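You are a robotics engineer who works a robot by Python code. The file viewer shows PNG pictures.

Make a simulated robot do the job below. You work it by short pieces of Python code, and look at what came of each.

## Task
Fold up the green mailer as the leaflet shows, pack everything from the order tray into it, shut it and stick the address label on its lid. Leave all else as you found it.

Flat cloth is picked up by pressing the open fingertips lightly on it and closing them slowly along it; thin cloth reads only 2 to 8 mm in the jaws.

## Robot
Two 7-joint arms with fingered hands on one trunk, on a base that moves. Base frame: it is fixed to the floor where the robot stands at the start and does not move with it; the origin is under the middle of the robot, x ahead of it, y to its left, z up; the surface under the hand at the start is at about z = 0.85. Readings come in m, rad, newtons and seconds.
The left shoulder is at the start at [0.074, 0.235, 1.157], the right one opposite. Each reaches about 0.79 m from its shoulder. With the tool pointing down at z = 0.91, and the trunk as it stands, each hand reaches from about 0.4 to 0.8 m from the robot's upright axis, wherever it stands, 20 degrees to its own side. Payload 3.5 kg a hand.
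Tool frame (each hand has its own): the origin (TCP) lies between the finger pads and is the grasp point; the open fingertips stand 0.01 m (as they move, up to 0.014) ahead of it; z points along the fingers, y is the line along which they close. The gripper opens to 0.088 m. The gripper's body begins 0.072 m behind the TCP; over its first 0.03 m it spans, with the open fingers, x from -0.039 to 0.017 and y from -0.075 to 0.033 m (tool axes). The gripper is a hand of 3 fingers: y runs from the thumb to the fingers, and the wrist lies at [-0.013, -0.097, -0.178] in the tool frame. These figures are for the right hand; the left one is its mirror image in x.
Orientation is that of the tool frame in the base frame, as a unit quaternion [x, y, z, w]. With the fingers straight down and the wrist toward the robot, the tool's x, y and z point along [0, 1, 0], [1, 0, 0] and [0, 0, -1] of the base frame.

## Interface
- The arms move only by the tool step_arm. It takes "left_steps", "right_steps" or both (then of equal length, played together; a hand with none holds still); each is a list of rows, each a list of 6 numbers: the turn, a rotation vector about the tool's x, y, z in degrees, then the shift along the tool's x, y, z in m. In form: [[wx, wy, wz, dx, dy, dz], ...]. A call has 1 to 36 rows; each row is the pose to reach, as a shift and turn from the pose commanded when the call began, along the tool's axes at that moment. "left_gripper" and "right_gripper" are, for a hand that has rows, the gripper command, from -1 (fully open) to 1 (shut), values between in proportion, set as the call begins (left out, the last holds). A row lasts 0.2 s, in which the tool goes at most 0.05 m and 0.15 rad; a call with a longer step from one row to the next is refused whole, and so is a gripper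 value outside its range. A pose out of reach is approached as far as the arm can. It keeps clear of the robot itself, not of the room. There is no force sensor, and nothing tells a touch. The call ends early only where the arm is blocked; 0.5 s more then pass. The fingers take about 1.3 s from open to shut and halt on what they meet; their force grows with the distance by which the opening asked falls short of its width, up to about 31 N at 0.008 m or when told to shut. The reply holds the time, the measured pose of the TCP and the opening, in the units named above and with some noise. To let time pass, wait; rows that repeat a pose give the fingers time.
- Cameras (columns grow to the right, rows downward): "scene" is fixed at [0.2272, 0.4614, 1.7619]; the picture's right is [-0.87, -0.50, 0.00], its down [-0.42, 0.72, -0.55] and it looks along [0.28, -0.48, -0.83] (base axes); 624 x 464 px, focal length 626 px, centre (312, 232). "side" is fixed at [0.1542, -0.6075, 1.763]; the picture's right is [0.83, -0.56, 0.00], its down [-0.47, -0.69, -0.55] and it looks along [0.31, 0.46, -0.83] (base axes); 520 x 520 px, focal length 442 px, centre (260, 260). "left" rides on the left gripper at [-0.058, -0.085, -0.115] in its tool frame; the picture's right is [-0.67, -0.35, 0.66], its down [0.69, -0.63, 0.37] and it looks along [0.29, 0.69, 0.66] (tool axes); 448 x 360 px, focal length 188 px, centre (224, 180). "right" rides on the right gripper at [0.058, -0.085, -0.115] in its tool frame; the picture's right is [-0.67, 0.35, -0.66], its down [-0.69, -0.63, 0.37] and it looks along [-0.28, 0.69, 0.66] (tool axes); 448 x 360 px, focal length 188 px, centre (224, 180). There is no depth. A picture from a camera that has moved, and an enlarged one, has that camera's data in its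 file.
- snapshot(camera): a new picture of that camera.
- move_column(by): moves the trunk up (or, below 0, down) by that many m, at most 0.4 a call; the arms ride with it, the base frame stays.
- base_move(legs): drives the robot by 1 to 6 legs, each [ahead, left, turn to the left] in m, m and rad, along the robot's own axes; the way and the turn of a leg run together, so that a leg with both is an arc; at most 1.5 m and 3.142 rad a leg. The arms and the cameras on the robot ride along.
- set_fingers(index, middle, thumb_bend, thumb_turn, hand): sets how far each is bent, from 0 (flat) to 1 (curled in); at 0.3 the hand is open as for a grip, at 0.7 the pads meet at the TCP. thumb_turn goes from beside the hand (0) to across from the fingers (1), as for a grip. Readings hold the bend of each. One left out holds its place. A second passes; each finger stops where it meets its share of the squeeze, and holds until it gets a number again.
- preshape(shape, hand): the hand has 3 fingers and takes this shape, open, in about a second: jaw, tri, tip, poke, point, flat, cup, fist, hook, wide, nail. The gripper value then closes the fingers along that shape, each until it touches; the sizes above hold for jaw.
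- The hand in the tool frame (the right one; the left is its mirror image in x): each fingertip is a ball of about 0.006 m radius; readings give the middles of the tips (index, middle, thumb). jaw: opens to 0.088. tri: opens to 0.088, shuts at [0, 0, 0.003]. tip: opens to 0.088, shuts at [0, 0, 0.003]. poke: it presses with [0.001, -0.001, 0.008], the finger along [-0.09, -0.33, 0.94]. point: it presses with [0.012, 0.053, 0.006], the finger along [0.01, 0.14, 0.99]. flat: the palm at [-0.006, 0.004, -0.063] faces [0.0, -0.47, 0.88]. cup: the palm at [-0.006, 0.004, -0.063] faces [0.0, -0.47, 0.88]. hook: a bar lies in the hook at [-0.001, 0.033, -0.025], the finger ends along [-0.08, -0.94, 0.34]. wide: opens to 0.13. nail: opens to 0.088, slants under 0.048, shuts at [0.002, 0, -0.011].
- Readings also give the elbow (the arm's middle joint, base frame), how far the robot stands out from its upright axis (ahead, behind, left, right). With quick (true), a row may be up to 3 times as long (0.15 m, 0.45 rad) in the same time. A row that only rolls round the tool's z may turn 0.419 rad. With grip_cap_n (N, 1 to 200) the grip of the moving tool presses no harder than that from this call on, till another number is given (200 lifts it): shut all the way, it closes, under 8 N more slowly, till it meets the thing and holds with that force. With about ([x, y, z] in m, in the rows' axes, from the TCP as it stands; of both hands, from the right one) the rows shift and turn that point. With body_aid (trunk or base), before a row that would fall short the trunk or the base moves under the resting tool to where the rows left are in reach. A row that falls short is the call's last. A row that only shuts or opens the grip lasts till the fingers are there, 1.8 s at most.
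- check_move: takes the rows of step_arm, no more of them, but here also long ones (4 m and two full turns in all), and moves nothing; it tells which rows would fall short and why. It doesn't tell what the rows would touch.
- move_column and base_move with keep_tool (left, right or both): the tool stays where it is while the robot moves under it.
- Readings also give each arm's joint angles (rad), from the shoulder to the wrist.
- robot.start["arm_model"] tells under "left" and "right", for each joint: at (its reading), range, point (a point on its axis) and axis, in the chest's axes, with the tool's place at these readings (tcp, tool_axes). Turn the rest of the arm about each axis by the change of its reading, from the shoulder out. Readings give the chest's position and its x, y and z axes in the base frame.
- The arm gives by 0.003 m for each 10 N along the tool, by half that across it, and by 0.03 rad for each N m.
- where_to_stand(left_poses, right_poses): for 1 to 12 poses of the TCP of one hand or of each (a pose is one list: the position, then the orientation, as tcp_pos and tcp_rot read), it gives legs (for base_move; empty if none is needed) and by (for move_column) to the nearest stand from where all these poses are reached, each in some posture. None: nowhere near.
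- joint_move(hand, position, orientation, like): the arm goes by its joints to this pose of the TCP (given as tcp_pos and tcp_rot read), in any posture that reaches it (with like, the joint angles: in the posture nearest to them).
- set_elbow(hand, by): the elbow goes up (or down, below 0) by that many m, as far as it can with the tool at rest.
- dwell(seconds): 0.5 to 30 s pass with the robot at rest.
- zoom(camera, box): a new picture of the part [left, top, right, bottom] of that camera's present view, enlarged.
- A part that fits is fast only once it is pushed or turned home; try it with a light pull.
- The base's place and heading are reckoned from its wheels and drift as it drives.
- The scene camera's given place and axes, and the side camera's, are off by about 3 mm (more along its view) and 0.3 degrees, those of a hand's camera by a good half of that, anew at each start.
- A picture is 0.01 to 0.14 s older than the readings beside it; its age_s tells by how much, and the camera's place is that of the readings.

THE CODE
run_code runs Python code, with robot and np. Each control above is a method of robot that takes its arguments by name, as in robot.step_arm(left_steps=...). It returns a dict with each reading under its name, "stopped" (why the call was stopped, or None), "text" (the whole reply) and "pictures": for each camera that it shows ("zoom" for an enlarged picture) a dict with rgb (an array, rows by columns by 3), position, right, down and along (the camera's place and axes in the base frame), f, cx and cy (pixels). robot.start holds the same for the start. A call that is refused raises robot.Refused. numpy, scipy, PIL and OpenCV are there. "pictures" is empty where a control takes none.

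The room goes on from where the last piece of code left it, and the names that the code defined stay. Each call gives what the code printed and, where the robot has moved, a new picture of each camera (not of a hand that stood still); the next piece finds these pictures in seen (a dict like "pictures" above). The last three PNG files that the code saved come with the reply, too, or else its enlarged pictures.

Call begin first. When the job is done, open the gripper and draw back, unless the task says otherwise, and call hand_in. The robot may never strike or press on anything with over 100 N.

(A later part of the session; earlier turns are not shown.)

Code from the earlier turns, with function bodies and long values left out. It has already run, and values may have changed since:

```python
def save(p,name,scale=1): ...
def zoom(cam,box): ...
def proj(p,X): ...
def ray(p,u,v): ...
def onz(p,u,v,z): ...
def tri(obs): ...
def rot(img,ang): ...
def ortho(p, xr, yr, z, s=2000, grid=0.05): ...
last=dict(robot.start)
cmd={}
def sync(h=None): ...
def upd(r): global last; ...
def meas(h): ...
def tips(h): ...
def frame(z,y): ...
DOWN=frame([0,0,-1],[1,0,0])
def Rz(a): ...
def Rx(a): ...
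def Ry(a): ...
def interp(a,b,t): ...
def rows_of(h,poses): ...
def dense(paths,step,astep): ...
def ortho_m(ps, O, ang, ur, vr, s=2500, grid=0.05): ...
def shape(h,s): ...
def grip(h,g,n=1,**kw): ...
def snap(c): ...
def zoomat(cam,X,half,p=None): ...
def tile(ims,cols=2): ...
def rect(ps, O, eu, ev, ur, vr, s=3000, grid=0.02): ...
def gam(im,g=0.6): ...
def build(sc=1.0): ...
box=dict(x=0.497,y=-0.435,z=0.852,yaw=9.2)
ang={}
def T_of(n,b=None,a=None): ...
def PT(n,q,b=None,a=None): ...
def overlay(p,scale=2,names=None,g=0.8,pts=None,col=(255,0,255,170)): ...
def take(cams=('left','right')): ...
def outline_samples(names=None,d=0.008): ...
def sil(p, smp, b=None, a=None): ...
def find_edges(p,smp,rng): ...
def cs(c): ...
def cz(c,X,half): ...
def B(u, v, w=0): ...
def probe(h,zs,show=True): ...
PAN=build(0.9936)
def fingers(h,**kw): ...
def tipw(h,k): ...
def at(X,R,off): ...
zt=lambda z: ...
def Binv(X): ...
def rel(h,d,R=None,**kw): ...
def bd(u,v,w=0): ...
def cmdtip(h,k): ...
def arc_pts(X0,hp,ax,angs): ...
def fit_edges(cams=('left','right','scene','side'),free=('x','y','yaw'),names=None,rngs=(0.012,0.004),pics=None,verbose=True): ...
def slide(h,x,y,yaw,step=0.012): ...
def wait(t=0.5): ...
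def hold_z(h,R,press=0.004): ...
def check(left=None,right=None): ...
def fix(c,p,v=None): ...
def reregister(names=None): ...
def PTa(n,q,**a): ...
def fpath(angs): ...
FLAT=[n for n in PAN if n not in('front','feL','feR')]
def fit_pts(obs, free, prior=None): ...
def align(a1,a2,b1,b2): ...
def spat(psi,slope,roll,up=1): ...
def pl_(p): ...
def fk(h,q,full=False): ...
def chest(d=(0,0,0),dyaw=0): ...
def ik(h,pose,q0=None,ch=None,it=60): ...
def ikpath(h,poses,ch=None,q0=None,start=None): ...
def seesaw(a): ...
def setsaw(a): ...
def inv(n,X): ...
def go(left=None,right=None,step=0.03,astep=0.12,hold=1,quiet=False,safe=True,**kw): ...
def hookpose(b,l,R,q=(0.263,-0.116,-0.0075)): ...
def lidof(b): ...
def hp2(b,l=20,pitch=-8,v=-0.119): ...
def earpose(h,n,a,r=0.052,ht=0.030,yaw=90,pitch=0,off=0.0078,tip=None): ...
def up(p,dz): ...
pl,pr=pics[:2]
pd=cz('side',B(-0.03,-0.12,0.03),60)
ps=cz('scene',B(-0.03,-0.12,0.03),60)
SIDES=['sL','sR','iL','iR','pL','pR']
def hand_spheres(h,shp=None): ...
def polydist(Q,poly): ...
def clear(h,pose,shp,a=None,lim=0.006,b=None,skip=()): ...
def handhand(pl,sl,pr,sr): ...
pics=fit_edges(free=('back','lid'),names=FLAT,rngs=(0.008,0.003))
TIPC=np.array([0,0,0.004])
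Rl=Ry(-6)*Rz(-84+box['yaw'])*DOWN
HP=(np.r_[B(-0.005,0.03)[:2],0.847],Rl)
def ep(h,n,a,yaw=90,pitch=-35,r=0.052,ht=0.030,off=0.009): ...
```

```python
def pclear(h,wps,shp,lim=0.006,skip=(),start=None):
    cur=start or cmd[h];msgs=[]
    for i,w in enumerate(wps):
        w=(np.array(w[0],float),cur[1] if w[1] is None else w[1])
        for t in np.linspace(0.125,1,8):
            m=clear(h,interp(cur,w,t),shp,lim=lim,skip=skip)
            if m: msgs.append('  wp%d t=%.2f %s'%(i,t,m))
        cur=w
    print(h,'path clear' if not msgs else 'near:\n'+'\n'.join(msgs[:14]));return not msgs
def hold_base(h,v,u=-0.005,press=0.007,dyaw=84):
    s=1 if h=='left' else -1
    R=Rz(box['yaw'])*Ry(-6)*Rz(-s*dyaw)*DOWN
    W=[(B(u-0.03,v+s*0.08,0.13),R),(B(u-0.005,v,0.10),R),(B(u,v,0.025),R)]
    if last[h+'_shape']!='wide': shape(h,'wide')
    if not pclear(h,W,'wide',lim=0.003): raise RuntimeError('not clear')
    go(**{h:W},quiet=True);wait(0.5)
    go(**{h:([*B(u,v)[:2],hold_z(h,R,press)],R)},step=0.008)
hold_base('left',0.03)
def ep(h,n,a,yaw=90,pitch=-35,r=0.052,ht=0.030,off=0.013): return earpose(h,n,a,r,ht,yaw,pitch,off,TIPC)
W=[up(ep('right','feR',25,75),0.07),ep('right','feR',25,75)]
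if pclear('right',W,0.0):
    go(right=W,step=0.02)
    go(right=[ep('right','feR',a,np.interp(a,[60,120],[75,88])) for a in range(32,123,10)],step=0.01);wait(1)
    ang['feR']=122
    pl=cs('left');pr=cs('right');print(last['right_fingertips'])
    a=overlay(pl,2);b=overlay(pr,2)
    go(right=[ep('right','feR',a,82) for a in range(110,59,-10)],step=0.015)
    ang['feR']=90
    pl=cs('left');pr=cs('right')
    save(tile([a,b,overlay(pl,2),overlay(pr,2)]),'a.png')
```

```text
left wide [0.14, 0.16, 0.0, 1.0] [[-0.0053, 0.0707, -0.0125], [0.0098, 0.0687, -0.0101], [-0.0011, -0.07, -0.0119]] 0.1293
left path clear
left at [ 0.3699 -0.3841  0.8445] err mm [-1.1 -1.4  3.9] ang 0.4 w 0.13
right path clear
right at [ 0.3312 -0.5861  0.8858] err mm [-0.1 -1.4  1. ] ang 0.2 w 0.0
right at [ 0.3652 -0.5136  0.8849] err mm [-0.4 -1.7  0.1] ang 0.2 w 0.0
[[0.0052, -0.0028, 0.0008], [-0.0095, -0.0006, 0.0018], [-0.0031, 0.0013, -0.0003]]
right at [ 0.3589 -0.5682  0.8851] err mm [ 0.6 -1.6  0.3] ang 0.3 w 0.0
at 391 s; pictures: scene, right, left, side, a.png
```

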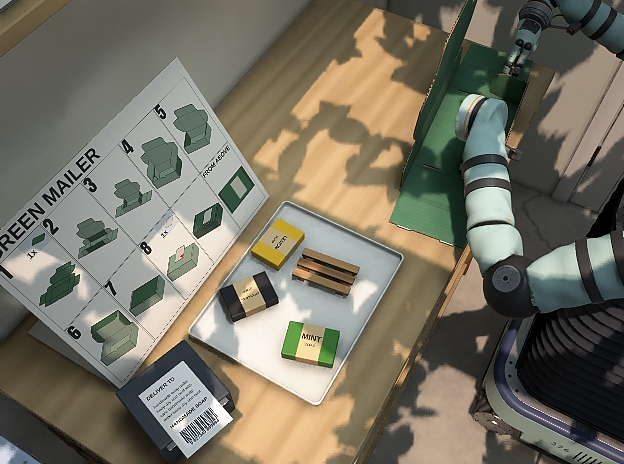

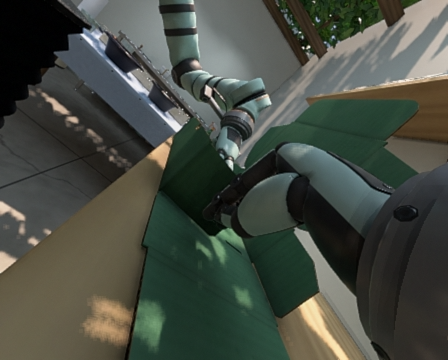

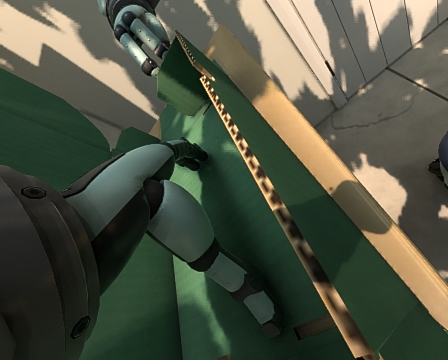

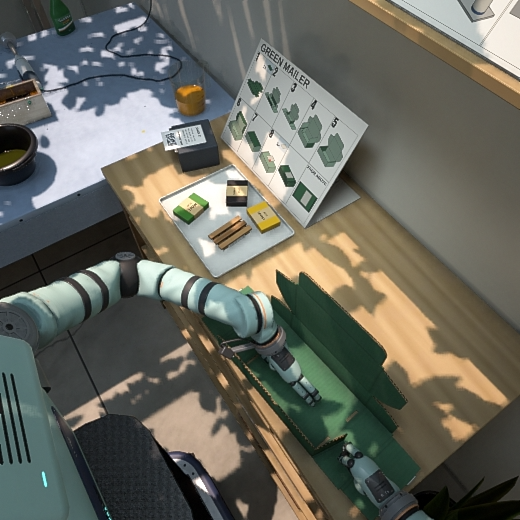

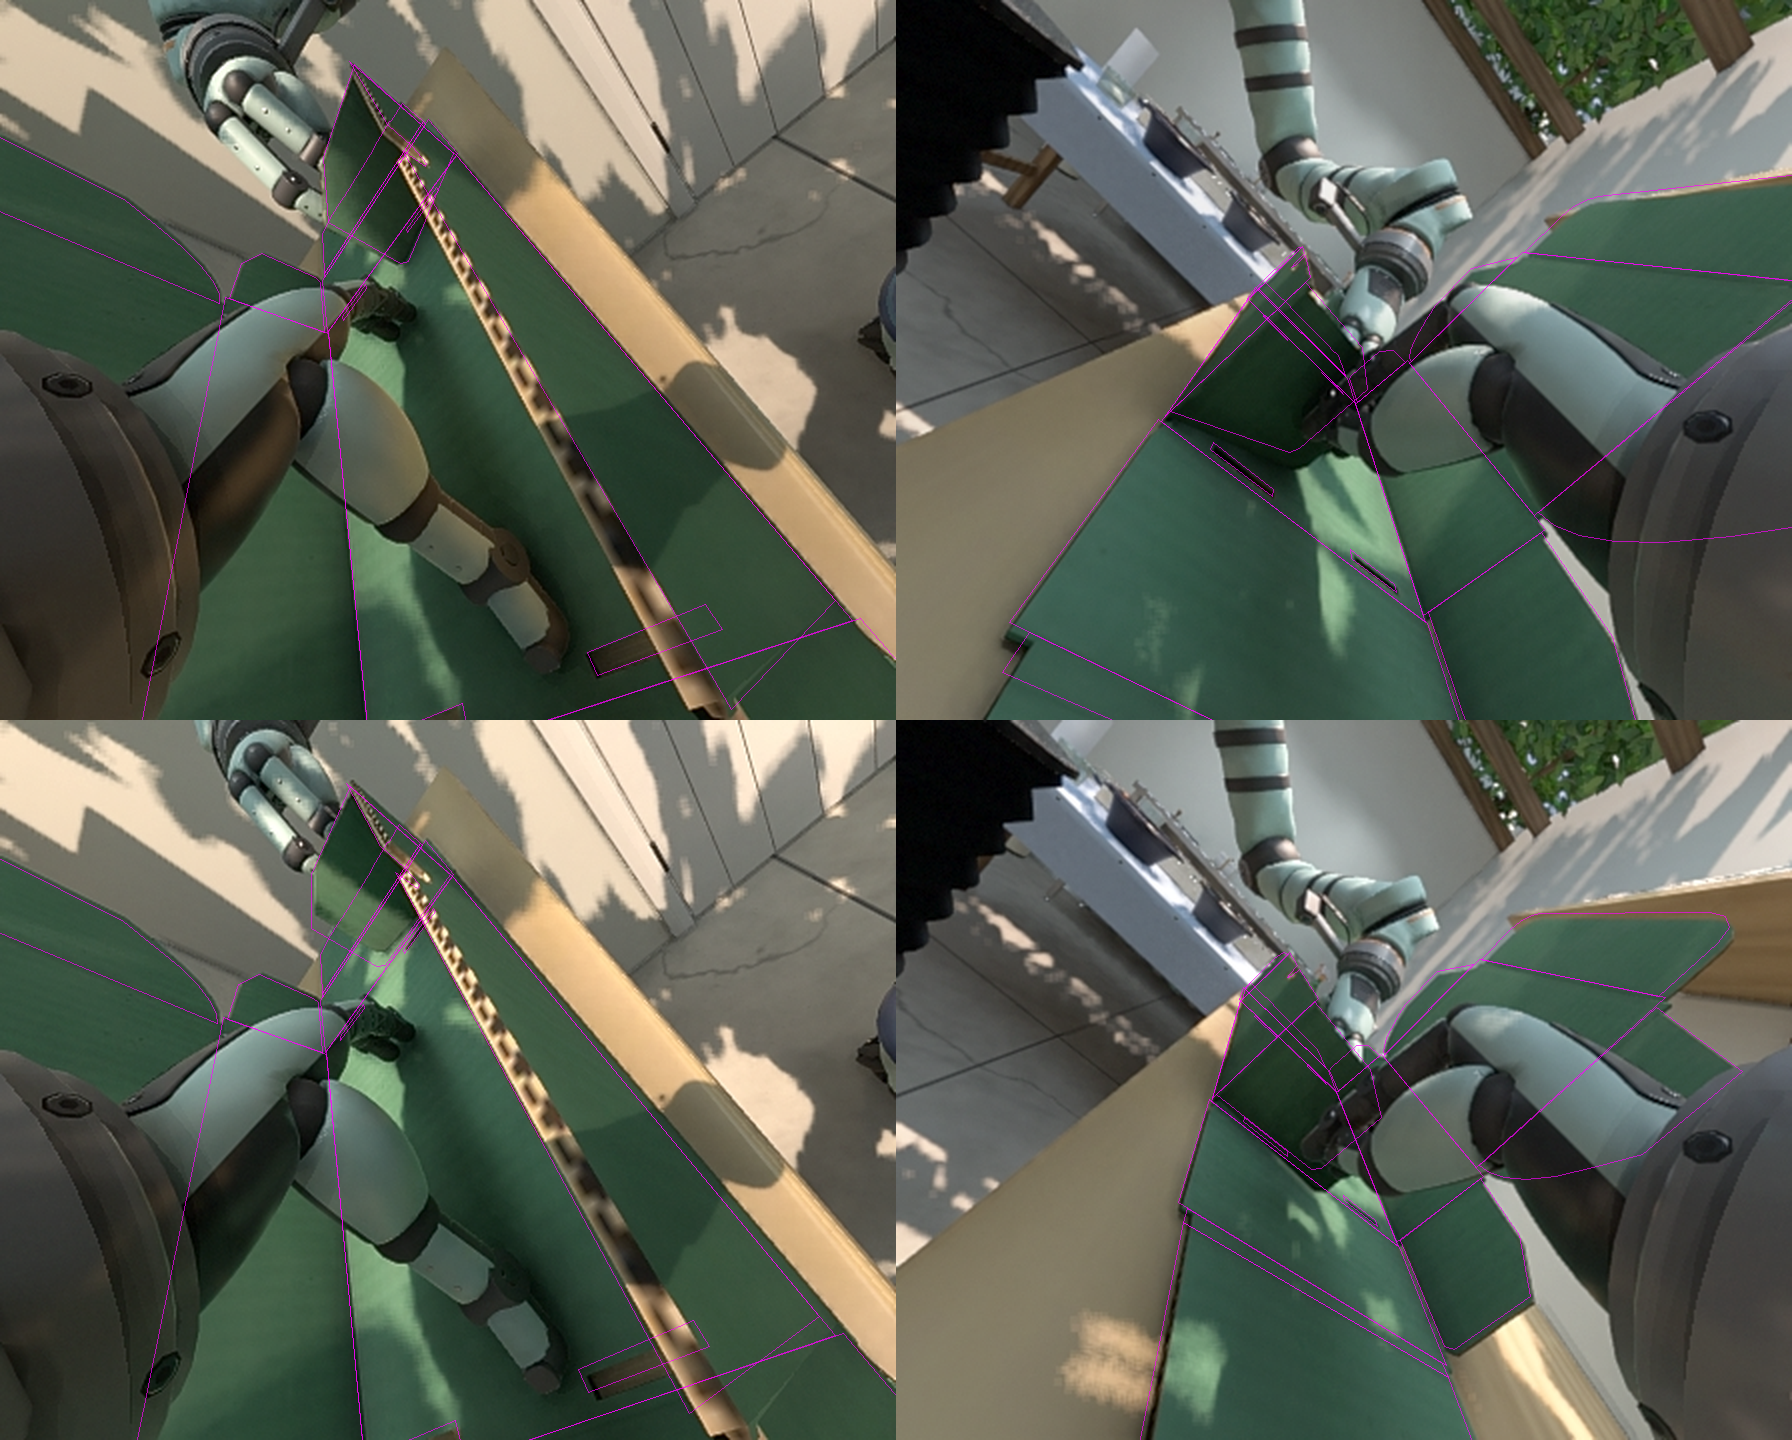

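```python
go(right=[ep('right','feR',a,88) for a in range(70,131,10)],step=0.012);wait(1.5)
go(right=[ep('right','feR',a,82) for a in range(120,59,-10)],step=0.015)
W=[ep('right','beR',45,90,r=0.10),ep('right','beR',-5,88,r=0.092),ep('right','beR',-12,88,r=0.088),ep('right','beR',-12,88)]
ang['feR']=86
pd=cz('side',B(-0.03,-0.12,0.03),50);save(overlay(pd,1.5),'a.png')
if pclear('right',W,0.0,lim=0.004):
    go(right=W,step=0.02)
    go(right=[ep('right','beR',a,np.interp(a,[0,40,120],[88,85,92])) for a in range(-2,129,10)],step=0.01);wait(1.5)
    ang['beR']=122
    pl=cs('left');pr=cs('right');print(last['right_fingertips'])
    a=overlay(pl,2);b=overlay(pr,2)
    go(right=[ep('right','beR',a,88) for a in range(120,59,-10)]+[ep('right','beR',45,80,r=0.10)],step=0.015)
    ang['beR']=88
    pd=cz('side',B(0,-0.12,0.03),50);pr=cs('right')
    save(tile([a,b,overlay(pd,1.4),overlay(pr,2)]),'b.png')
```

```text
right at [ 0.3626 -0.5035  0.8863] err mm [0.4 1.7 1.5] ang 0.2 w 0.0
right at [ 0.3587 -0.5678  0.8853] err mm [ 0.4 -1.2  0.5] ang 0.2 w 0.0
right path clear
Traceback (most recent call last):
  File "code62", line 8, in <module>
    go(right=W,step=0.02)
    ~~^^^^^^^^^^^^^^^^^^^
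  File "code46", line 11, in go
    if 'every row is in reach' not in t or 'fall short' in t: raise RuntimeError('not moved; of %d rows: '%len(idx)+t.split('fingertips at')[0])
                                                              ^^^^^^^^^^^^^^^^^^^^^^^^^^^^^^^^^^^^^^^^^^^^^^^^^^^^^^^^^^^^^^^^^^^^^^^^^^^^^^^^^^
RuntimeError: not moved; of 13 rows: right hand would fall short: row 10 (row 10: the arm is stretched; short by 0.008 m and 0.0 rad; another posture of the arm reaches the last pose; with body_aid the robot looks for a place from which the rows are in reach)
right
at 397 s; pictures: scene, side, a.png
```

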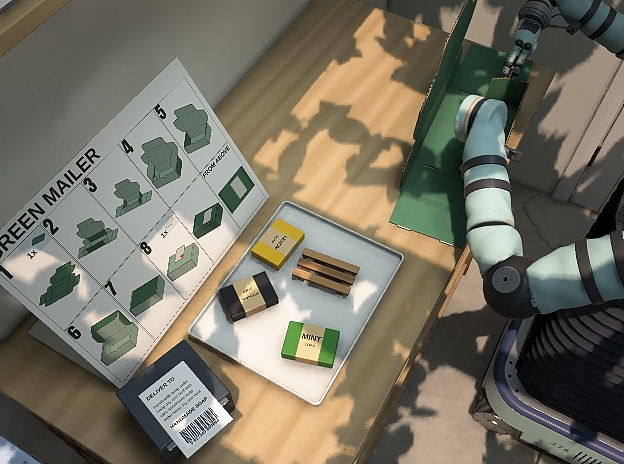

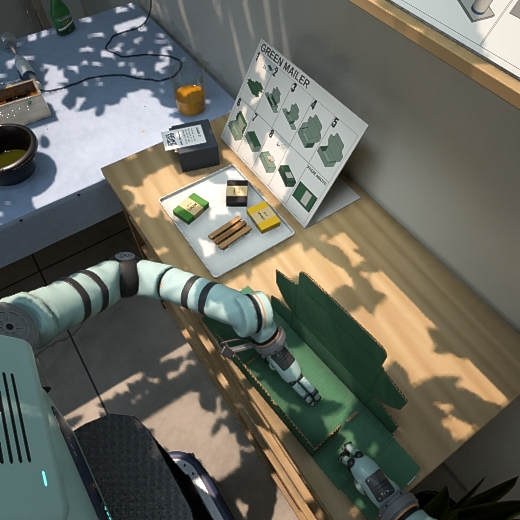

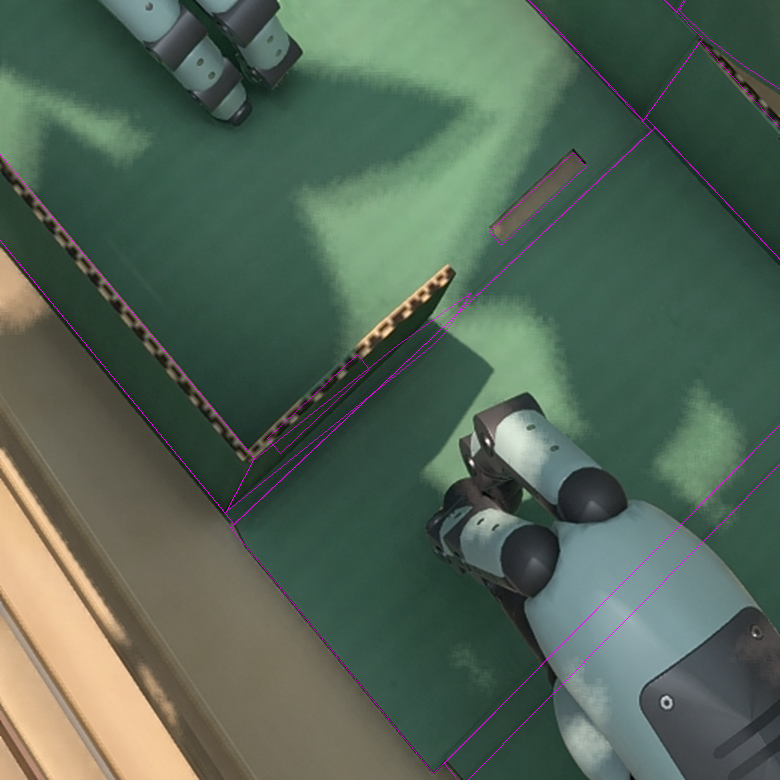

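```python
ang['feR']=91
W=[ep('right','beR',45,80,r=0.10),ep('right','beR',0,72,r=0.092,pitch=-28),ep('right','beR',-18,72,r=0.088,pitch=-28),ep('right','beR',-18,78,pitch=-28)]
if pclear('right',W,0.0,lim=0.002):
    go(right=W,step=0.02)
    go(right=[ep('right','beR',a,np.interp(a,[-10,40,120],[80,85,92]),np.interp(a,[-10,30],[-28,-35])) for a in range(-12,129,10)],step=0.01);wait(1.5)
    ang['beR']=122
    pl=cs('left');pr=cs('right');print(last['right_fingertips'])
    a=overlay(pl,2);b=overlay(pr,2)
    go(right=[ep('right','beR',a,88) for a in range(120,59,-10)]+[ep('right','beR',45,80,r=0.10)],step=0.015)
    ang['beR']=88
    pd=cz('side',B(0,-0.12,0.03),50);pr=cs('right')
    save(tile([a,b,overlay(pd,1.4),overlay(pr,2)]),'b.png')
```

```text
right path clear
right at [ 0.4963 -0.5615  0.8862] err mm [-0.1 -0.6  1.7] ang 0.1 w 0.0
right at [ 0.4132 -0.5029  0.8861] err mm [-0.1 -1.   0.4] ang 0.3 w 0.0
[[0.0052, -0.0028, 0.0008], [-0.0095, -0.0006, 0.0018], [-0.0031, 0.0013, -0.0003]]
right at [ 0.4084 -0.6046  0.8848] err mm [-1.8 -0.2 -1.1] ang 0.3 w 0.0
at 408 s; pictures: scene, right, side, b.png
```

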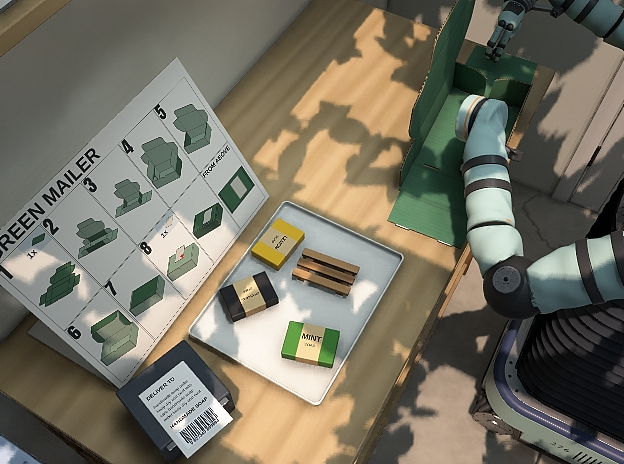

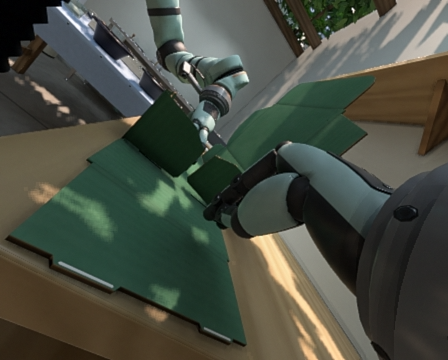

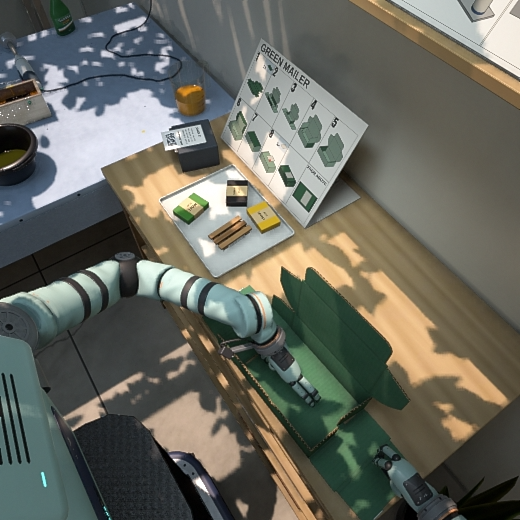

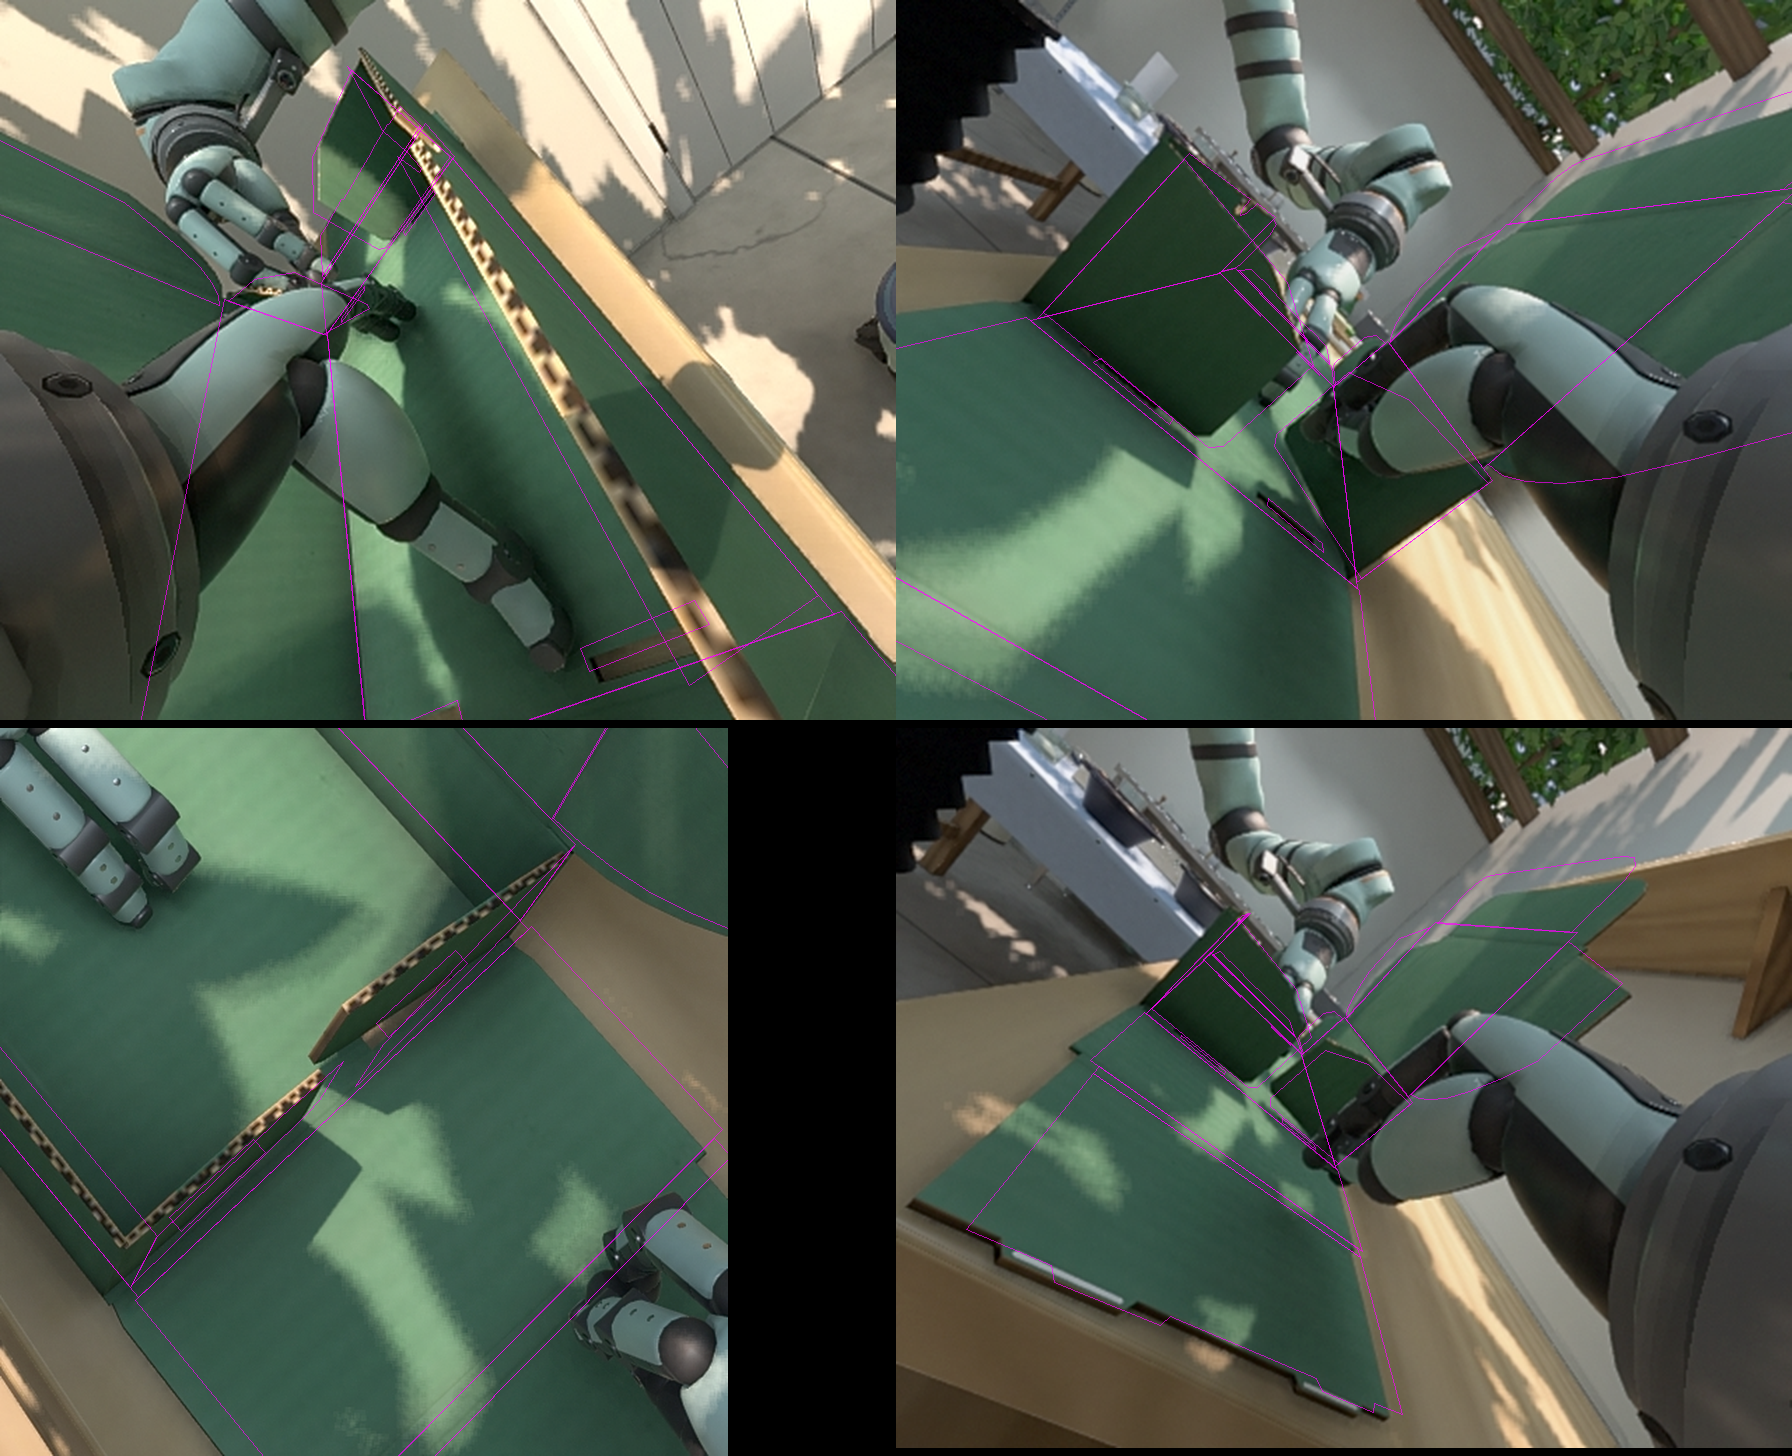

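```python
go(left=up(cmd['left'],0.02),step=0.008,quiet=True)
go(right=[up(cmd['right'],0.05),([0.34,-0.60,1.0],Rz(45)*Ry(0)*DOWN)],left=[up(cmd['left'],0.08),([0.31,-0.26,1.01],Rz(-45)*DOWN)])
ang.update(beR=98,back=84)
pics=fit_edges(free=('x','y','yaw'),names=SIDES,rngs=(0.015,0.006,0.003))
pics=fit_edges(free=('back','lid'),names=['lid','tuck','dL','dR','beL'],rngs=(0.02,0.008,0.003),pics=pics)
pd=cz('side',B(0,0,0.05),100);ps=cz('scene',B(0,0,0.05),100)
save(tile([overlay(pics[0],2),overlay(pics[1],2),overlay(ps,1.4),overlay(pd,1.4)]),'a.png')
```

```text
left at [ 0.3101 -0.2611  1.0106] err mm [ 0.1 -1.1  0.6] ang 0.2 w 0.1293
right at [ 0.3399 -0.6009  1.0011] err mm [-0.1 -0.9  1.1] ang 0.4 w 0.0
{'x': 0.3753, 'y': -0.4123, 'z': 0.8515, 'yaw': 4.0118, 'pitch': 0.0} {'front': 90, 'back': 84, 'lid': 5.4, 'feR': 91, 'beR': 98} med 0.67 [25, 32, 26, 13]
{'x': 0.3753, 'y': -0.4123, 'z': 0.8515, 'yaw': 4.0118, 'pitch': 0.0} {'front': 90, 'back': 85.1, 'lid': 5.5, 'feR': 91, 'beR': 98} med 0.80 [13, 48, 61]
at 412 s; pictures: scene, right, left, side, a.png
```

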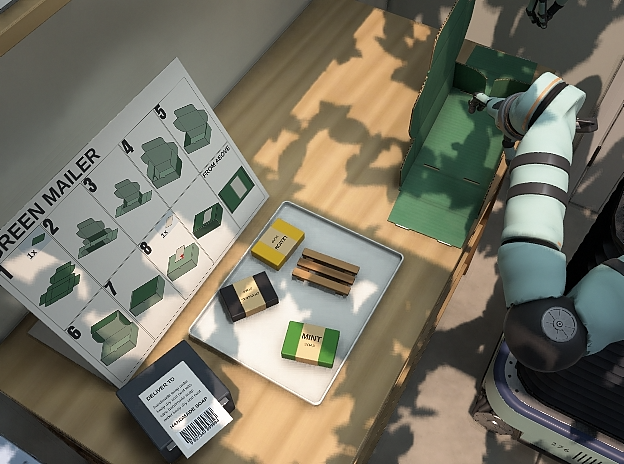

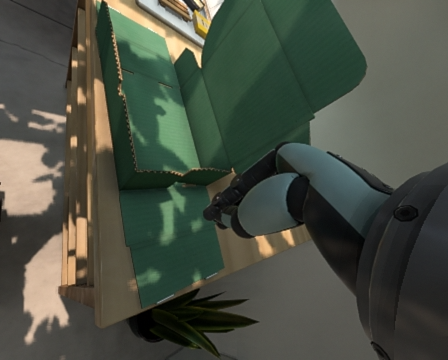

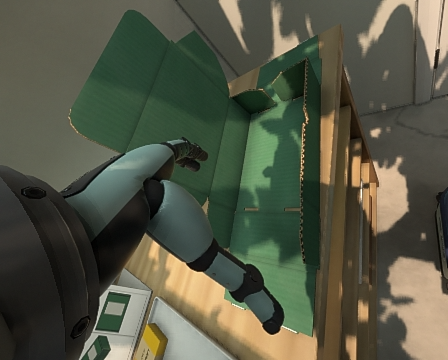

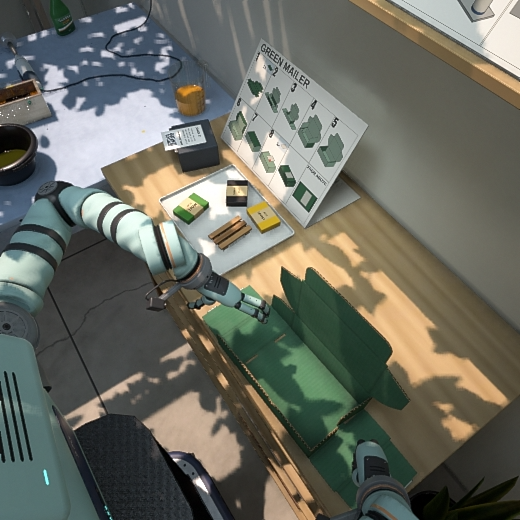

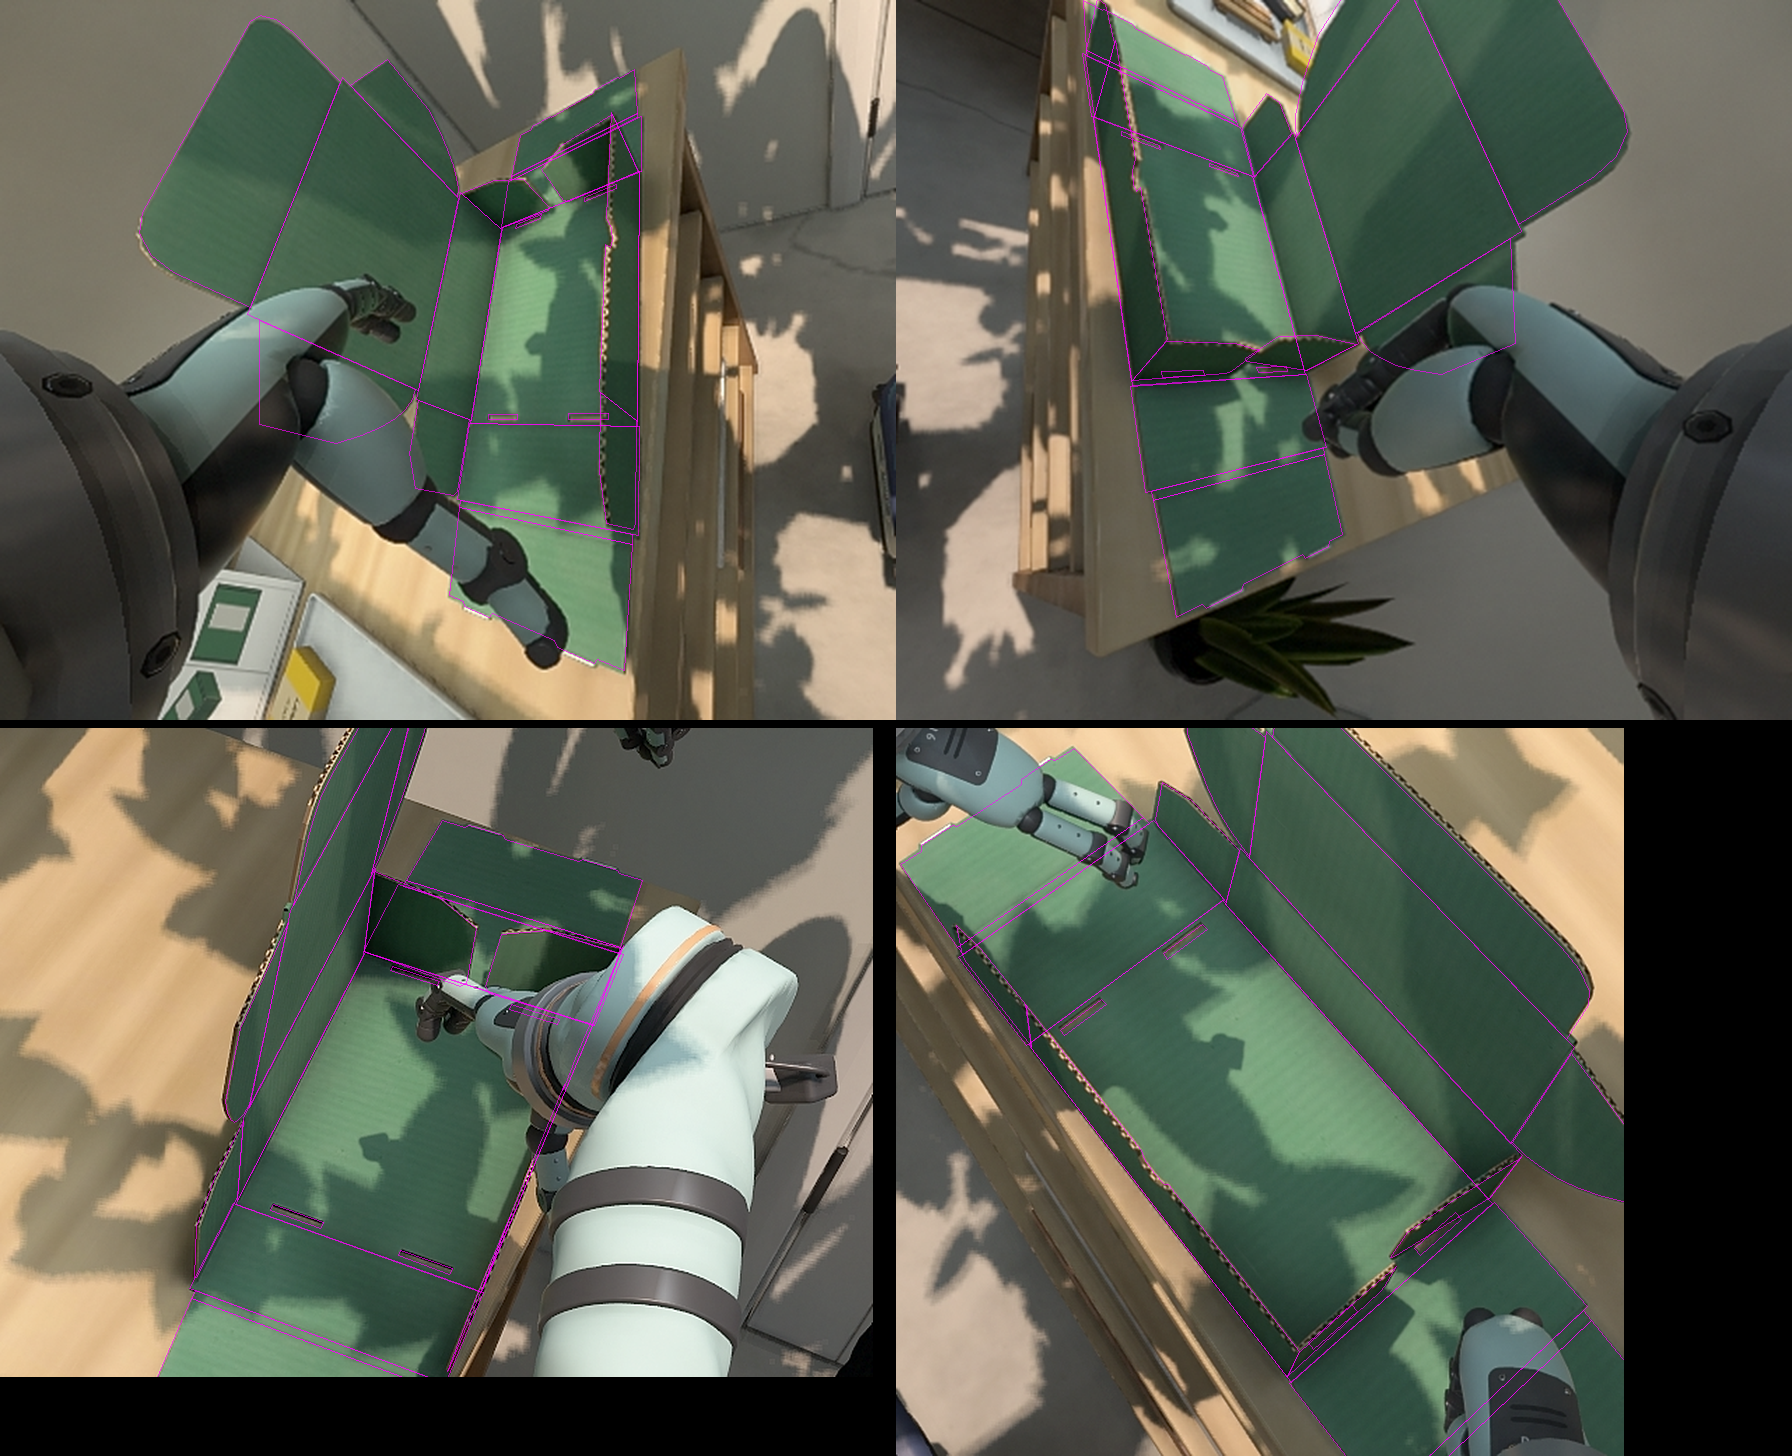

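```python
wait(15)
pics=fit_edges(free=('back','lid'),names=['lid','tuck','dL','dR','beL'],rngs=(0.01,0.003))
shape('left','jaw');grip('left',1)
go(left=([0.31,-0.20,1.0],Rz(-55)*Ry(-15)*DOWN))
hold_base('right',-0.015)
W=[up(ep('left','feL',-20,70),0.08),ep('left','feL',-20,70)]
pclear('left',W,0.0)
print(check(left=W+[ep('left','feL',60,75),ep('left','feL',125,88)]))
print(handhand(ep('left','feL',128,88),0.0,cmd['right'],'wide'),handhand(ep('left','beL',122,92),0.0,cmd['right'],'wide'))
```

```text
{'x': 0.3753, 'y': -0.4123, 'z': 0.8515, 'yaw': 4.0118, 'pitch': 0.0} {'front': 90, 'back': 85.0, 'lid': 5.6, 'feR': 91, 'beR': 98} med 0.83 [13, 50, 60]
left jaw [0.29, 0.29, 0.3, 0.98] [[-0.0046, 0.0498, 0.0023], [0.0089, 0.0504, 0.0029], [-0.0008, -0.0514, 0.0014]] 0.088
left grip 1 [0.45, 0.71, 0.72, 1.0] [[-0.0048, 0.0342, 0.0029], [0.0093, 0.0018, 0.0038], [-0.0013, -0.0032, 0.0027]] 0.0082
left at [ 0.3097 -0.1998  1.0021] err mm [-0.3  0.2  2.1] ang 0.3 w 0.0001
right wide [0.16, 0.18, 0.05, 1.0] [[0.0059, 0.067, -0.01], [-0.0088, 0.0679, -0.0083], [-0.0008, -0.0633, -0.0066]] 0.1267
right path clear
right at [ 0.3708 -0.4276  0.8448] err mm [-0.5 -0.   4.9] ang 0.3 w 0.1299
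left path clear
every row is in reach
middletip/middle 35 mm indextip/middle 36 mm
at 442 s; pictures: scene, right, left, side
```

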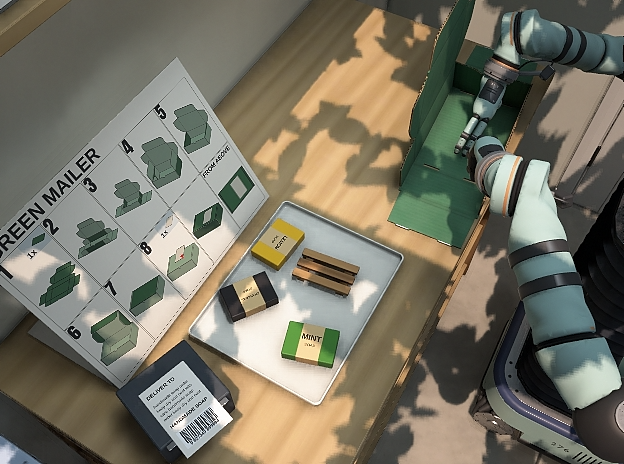

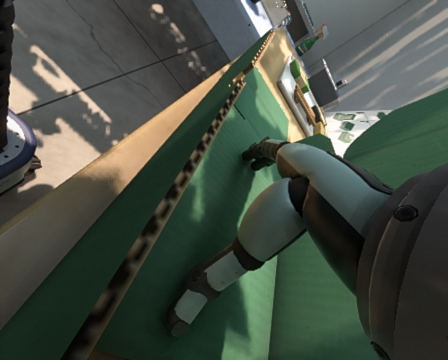

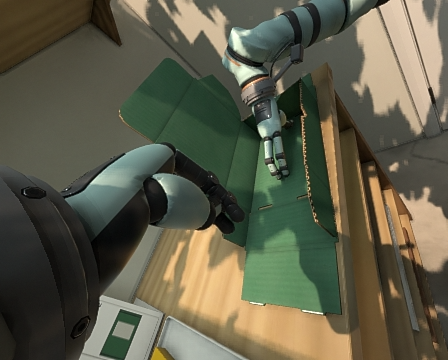

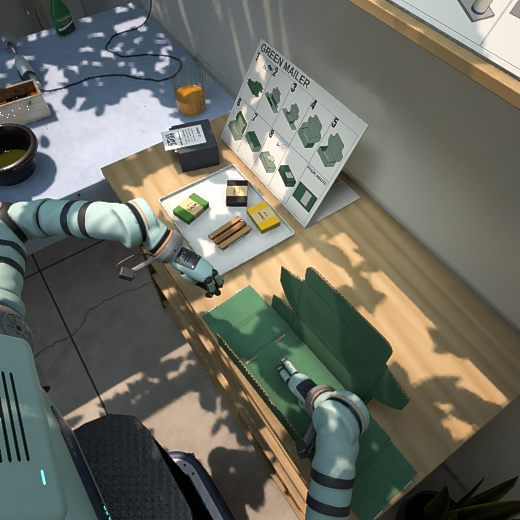

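```python
go(left=W,step=0.02)
go(left=[ep('left','feL',a,np.interp(a,[0,120],[70,88])) for a in range(-12,129,10)],step=0.01);wait(1.5)
ang['feL']=122
a=overlay(cs('right'),2)
go(left=[ep('left','feL',a,82) for a in range(120,59,-10)],step=0.015)
ang['feL']=90
fit_edges(free=('x','y','yaw'),names=SIDES,rngs=(0.008,0.003))
W=[ep('left','beL',45,80,r=0.10),ep('left','beL',0,75,r=0.092,pitch=-28),ep('left','beL',-18,75,r=0.088,pitch=-28),ep('left','beL',-18,80,pitch=-28)]
if pclear('left',W,0.0,lim=0.002):
    go(left=W,step=0.02)
    go(left=[ep('left','beL',a,np.interp(a,[-10,40,120],[82,85,90]),np.interp(a,[-10,30],[-28,-35])) for a in range(-10,121,10)],step=0.01);wait(1.5)
    ang['beL']=118
    b=overlay(cs('right'),2)
    go(left=[ep('left','beL',a,88) for a in range(110,59,-10)]+[ep('left','beL',45,80,r=0.10)],step=0.015)
    ang['beL']=90
    pd=cz('side',B(0,0.12,0.03),50);pl=cs('left')
    save(tile([a,b,overlay(pd,1.4),overlay(pl,2)]),'b.png')
```

```text
left at [ 0.2593 -0.2615  0.8844] err mm [-0.5 -0.4 -0.4] ang 0.2 w 0.0001
left at [ 0.3438 -0.3218  0.8846] err mm [-0.1 -0.3 -0.2] ang 0.2 w 0.0001
left at [ 0.3276 -0.2631  0.8852] err mm [-1.5  0.2  0.4] ang 0.2 w 0.0001
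{'x': 0.375, 'y': -0.4114, 'z': 0.8515, 'yaw': 4.1002, 'pitch': 0.0} {'front': 90, 'back': 85.0, 'lid': 5.6, 'feR': 91, 'beR': 98, 'feL': 90} med 0.29 [10, 19, 23]
left path clear
left at [ 0.4675 -0.2455  0.8833] err mm [-0.3 -0.8  0.9] ang 0.3 w 0.0001
left at [ 0.3928 -0.3099  0.8911] err mm [-0.1  0.1  1.9] ang 0.4 w 0.0001
left at [ 0.3756 -0.2147  0.8911] err mm [-0.2  1.7  1.1] ang 0.3 w 0.0001
at 467 s; pictures: scene, left, side, b.png
```

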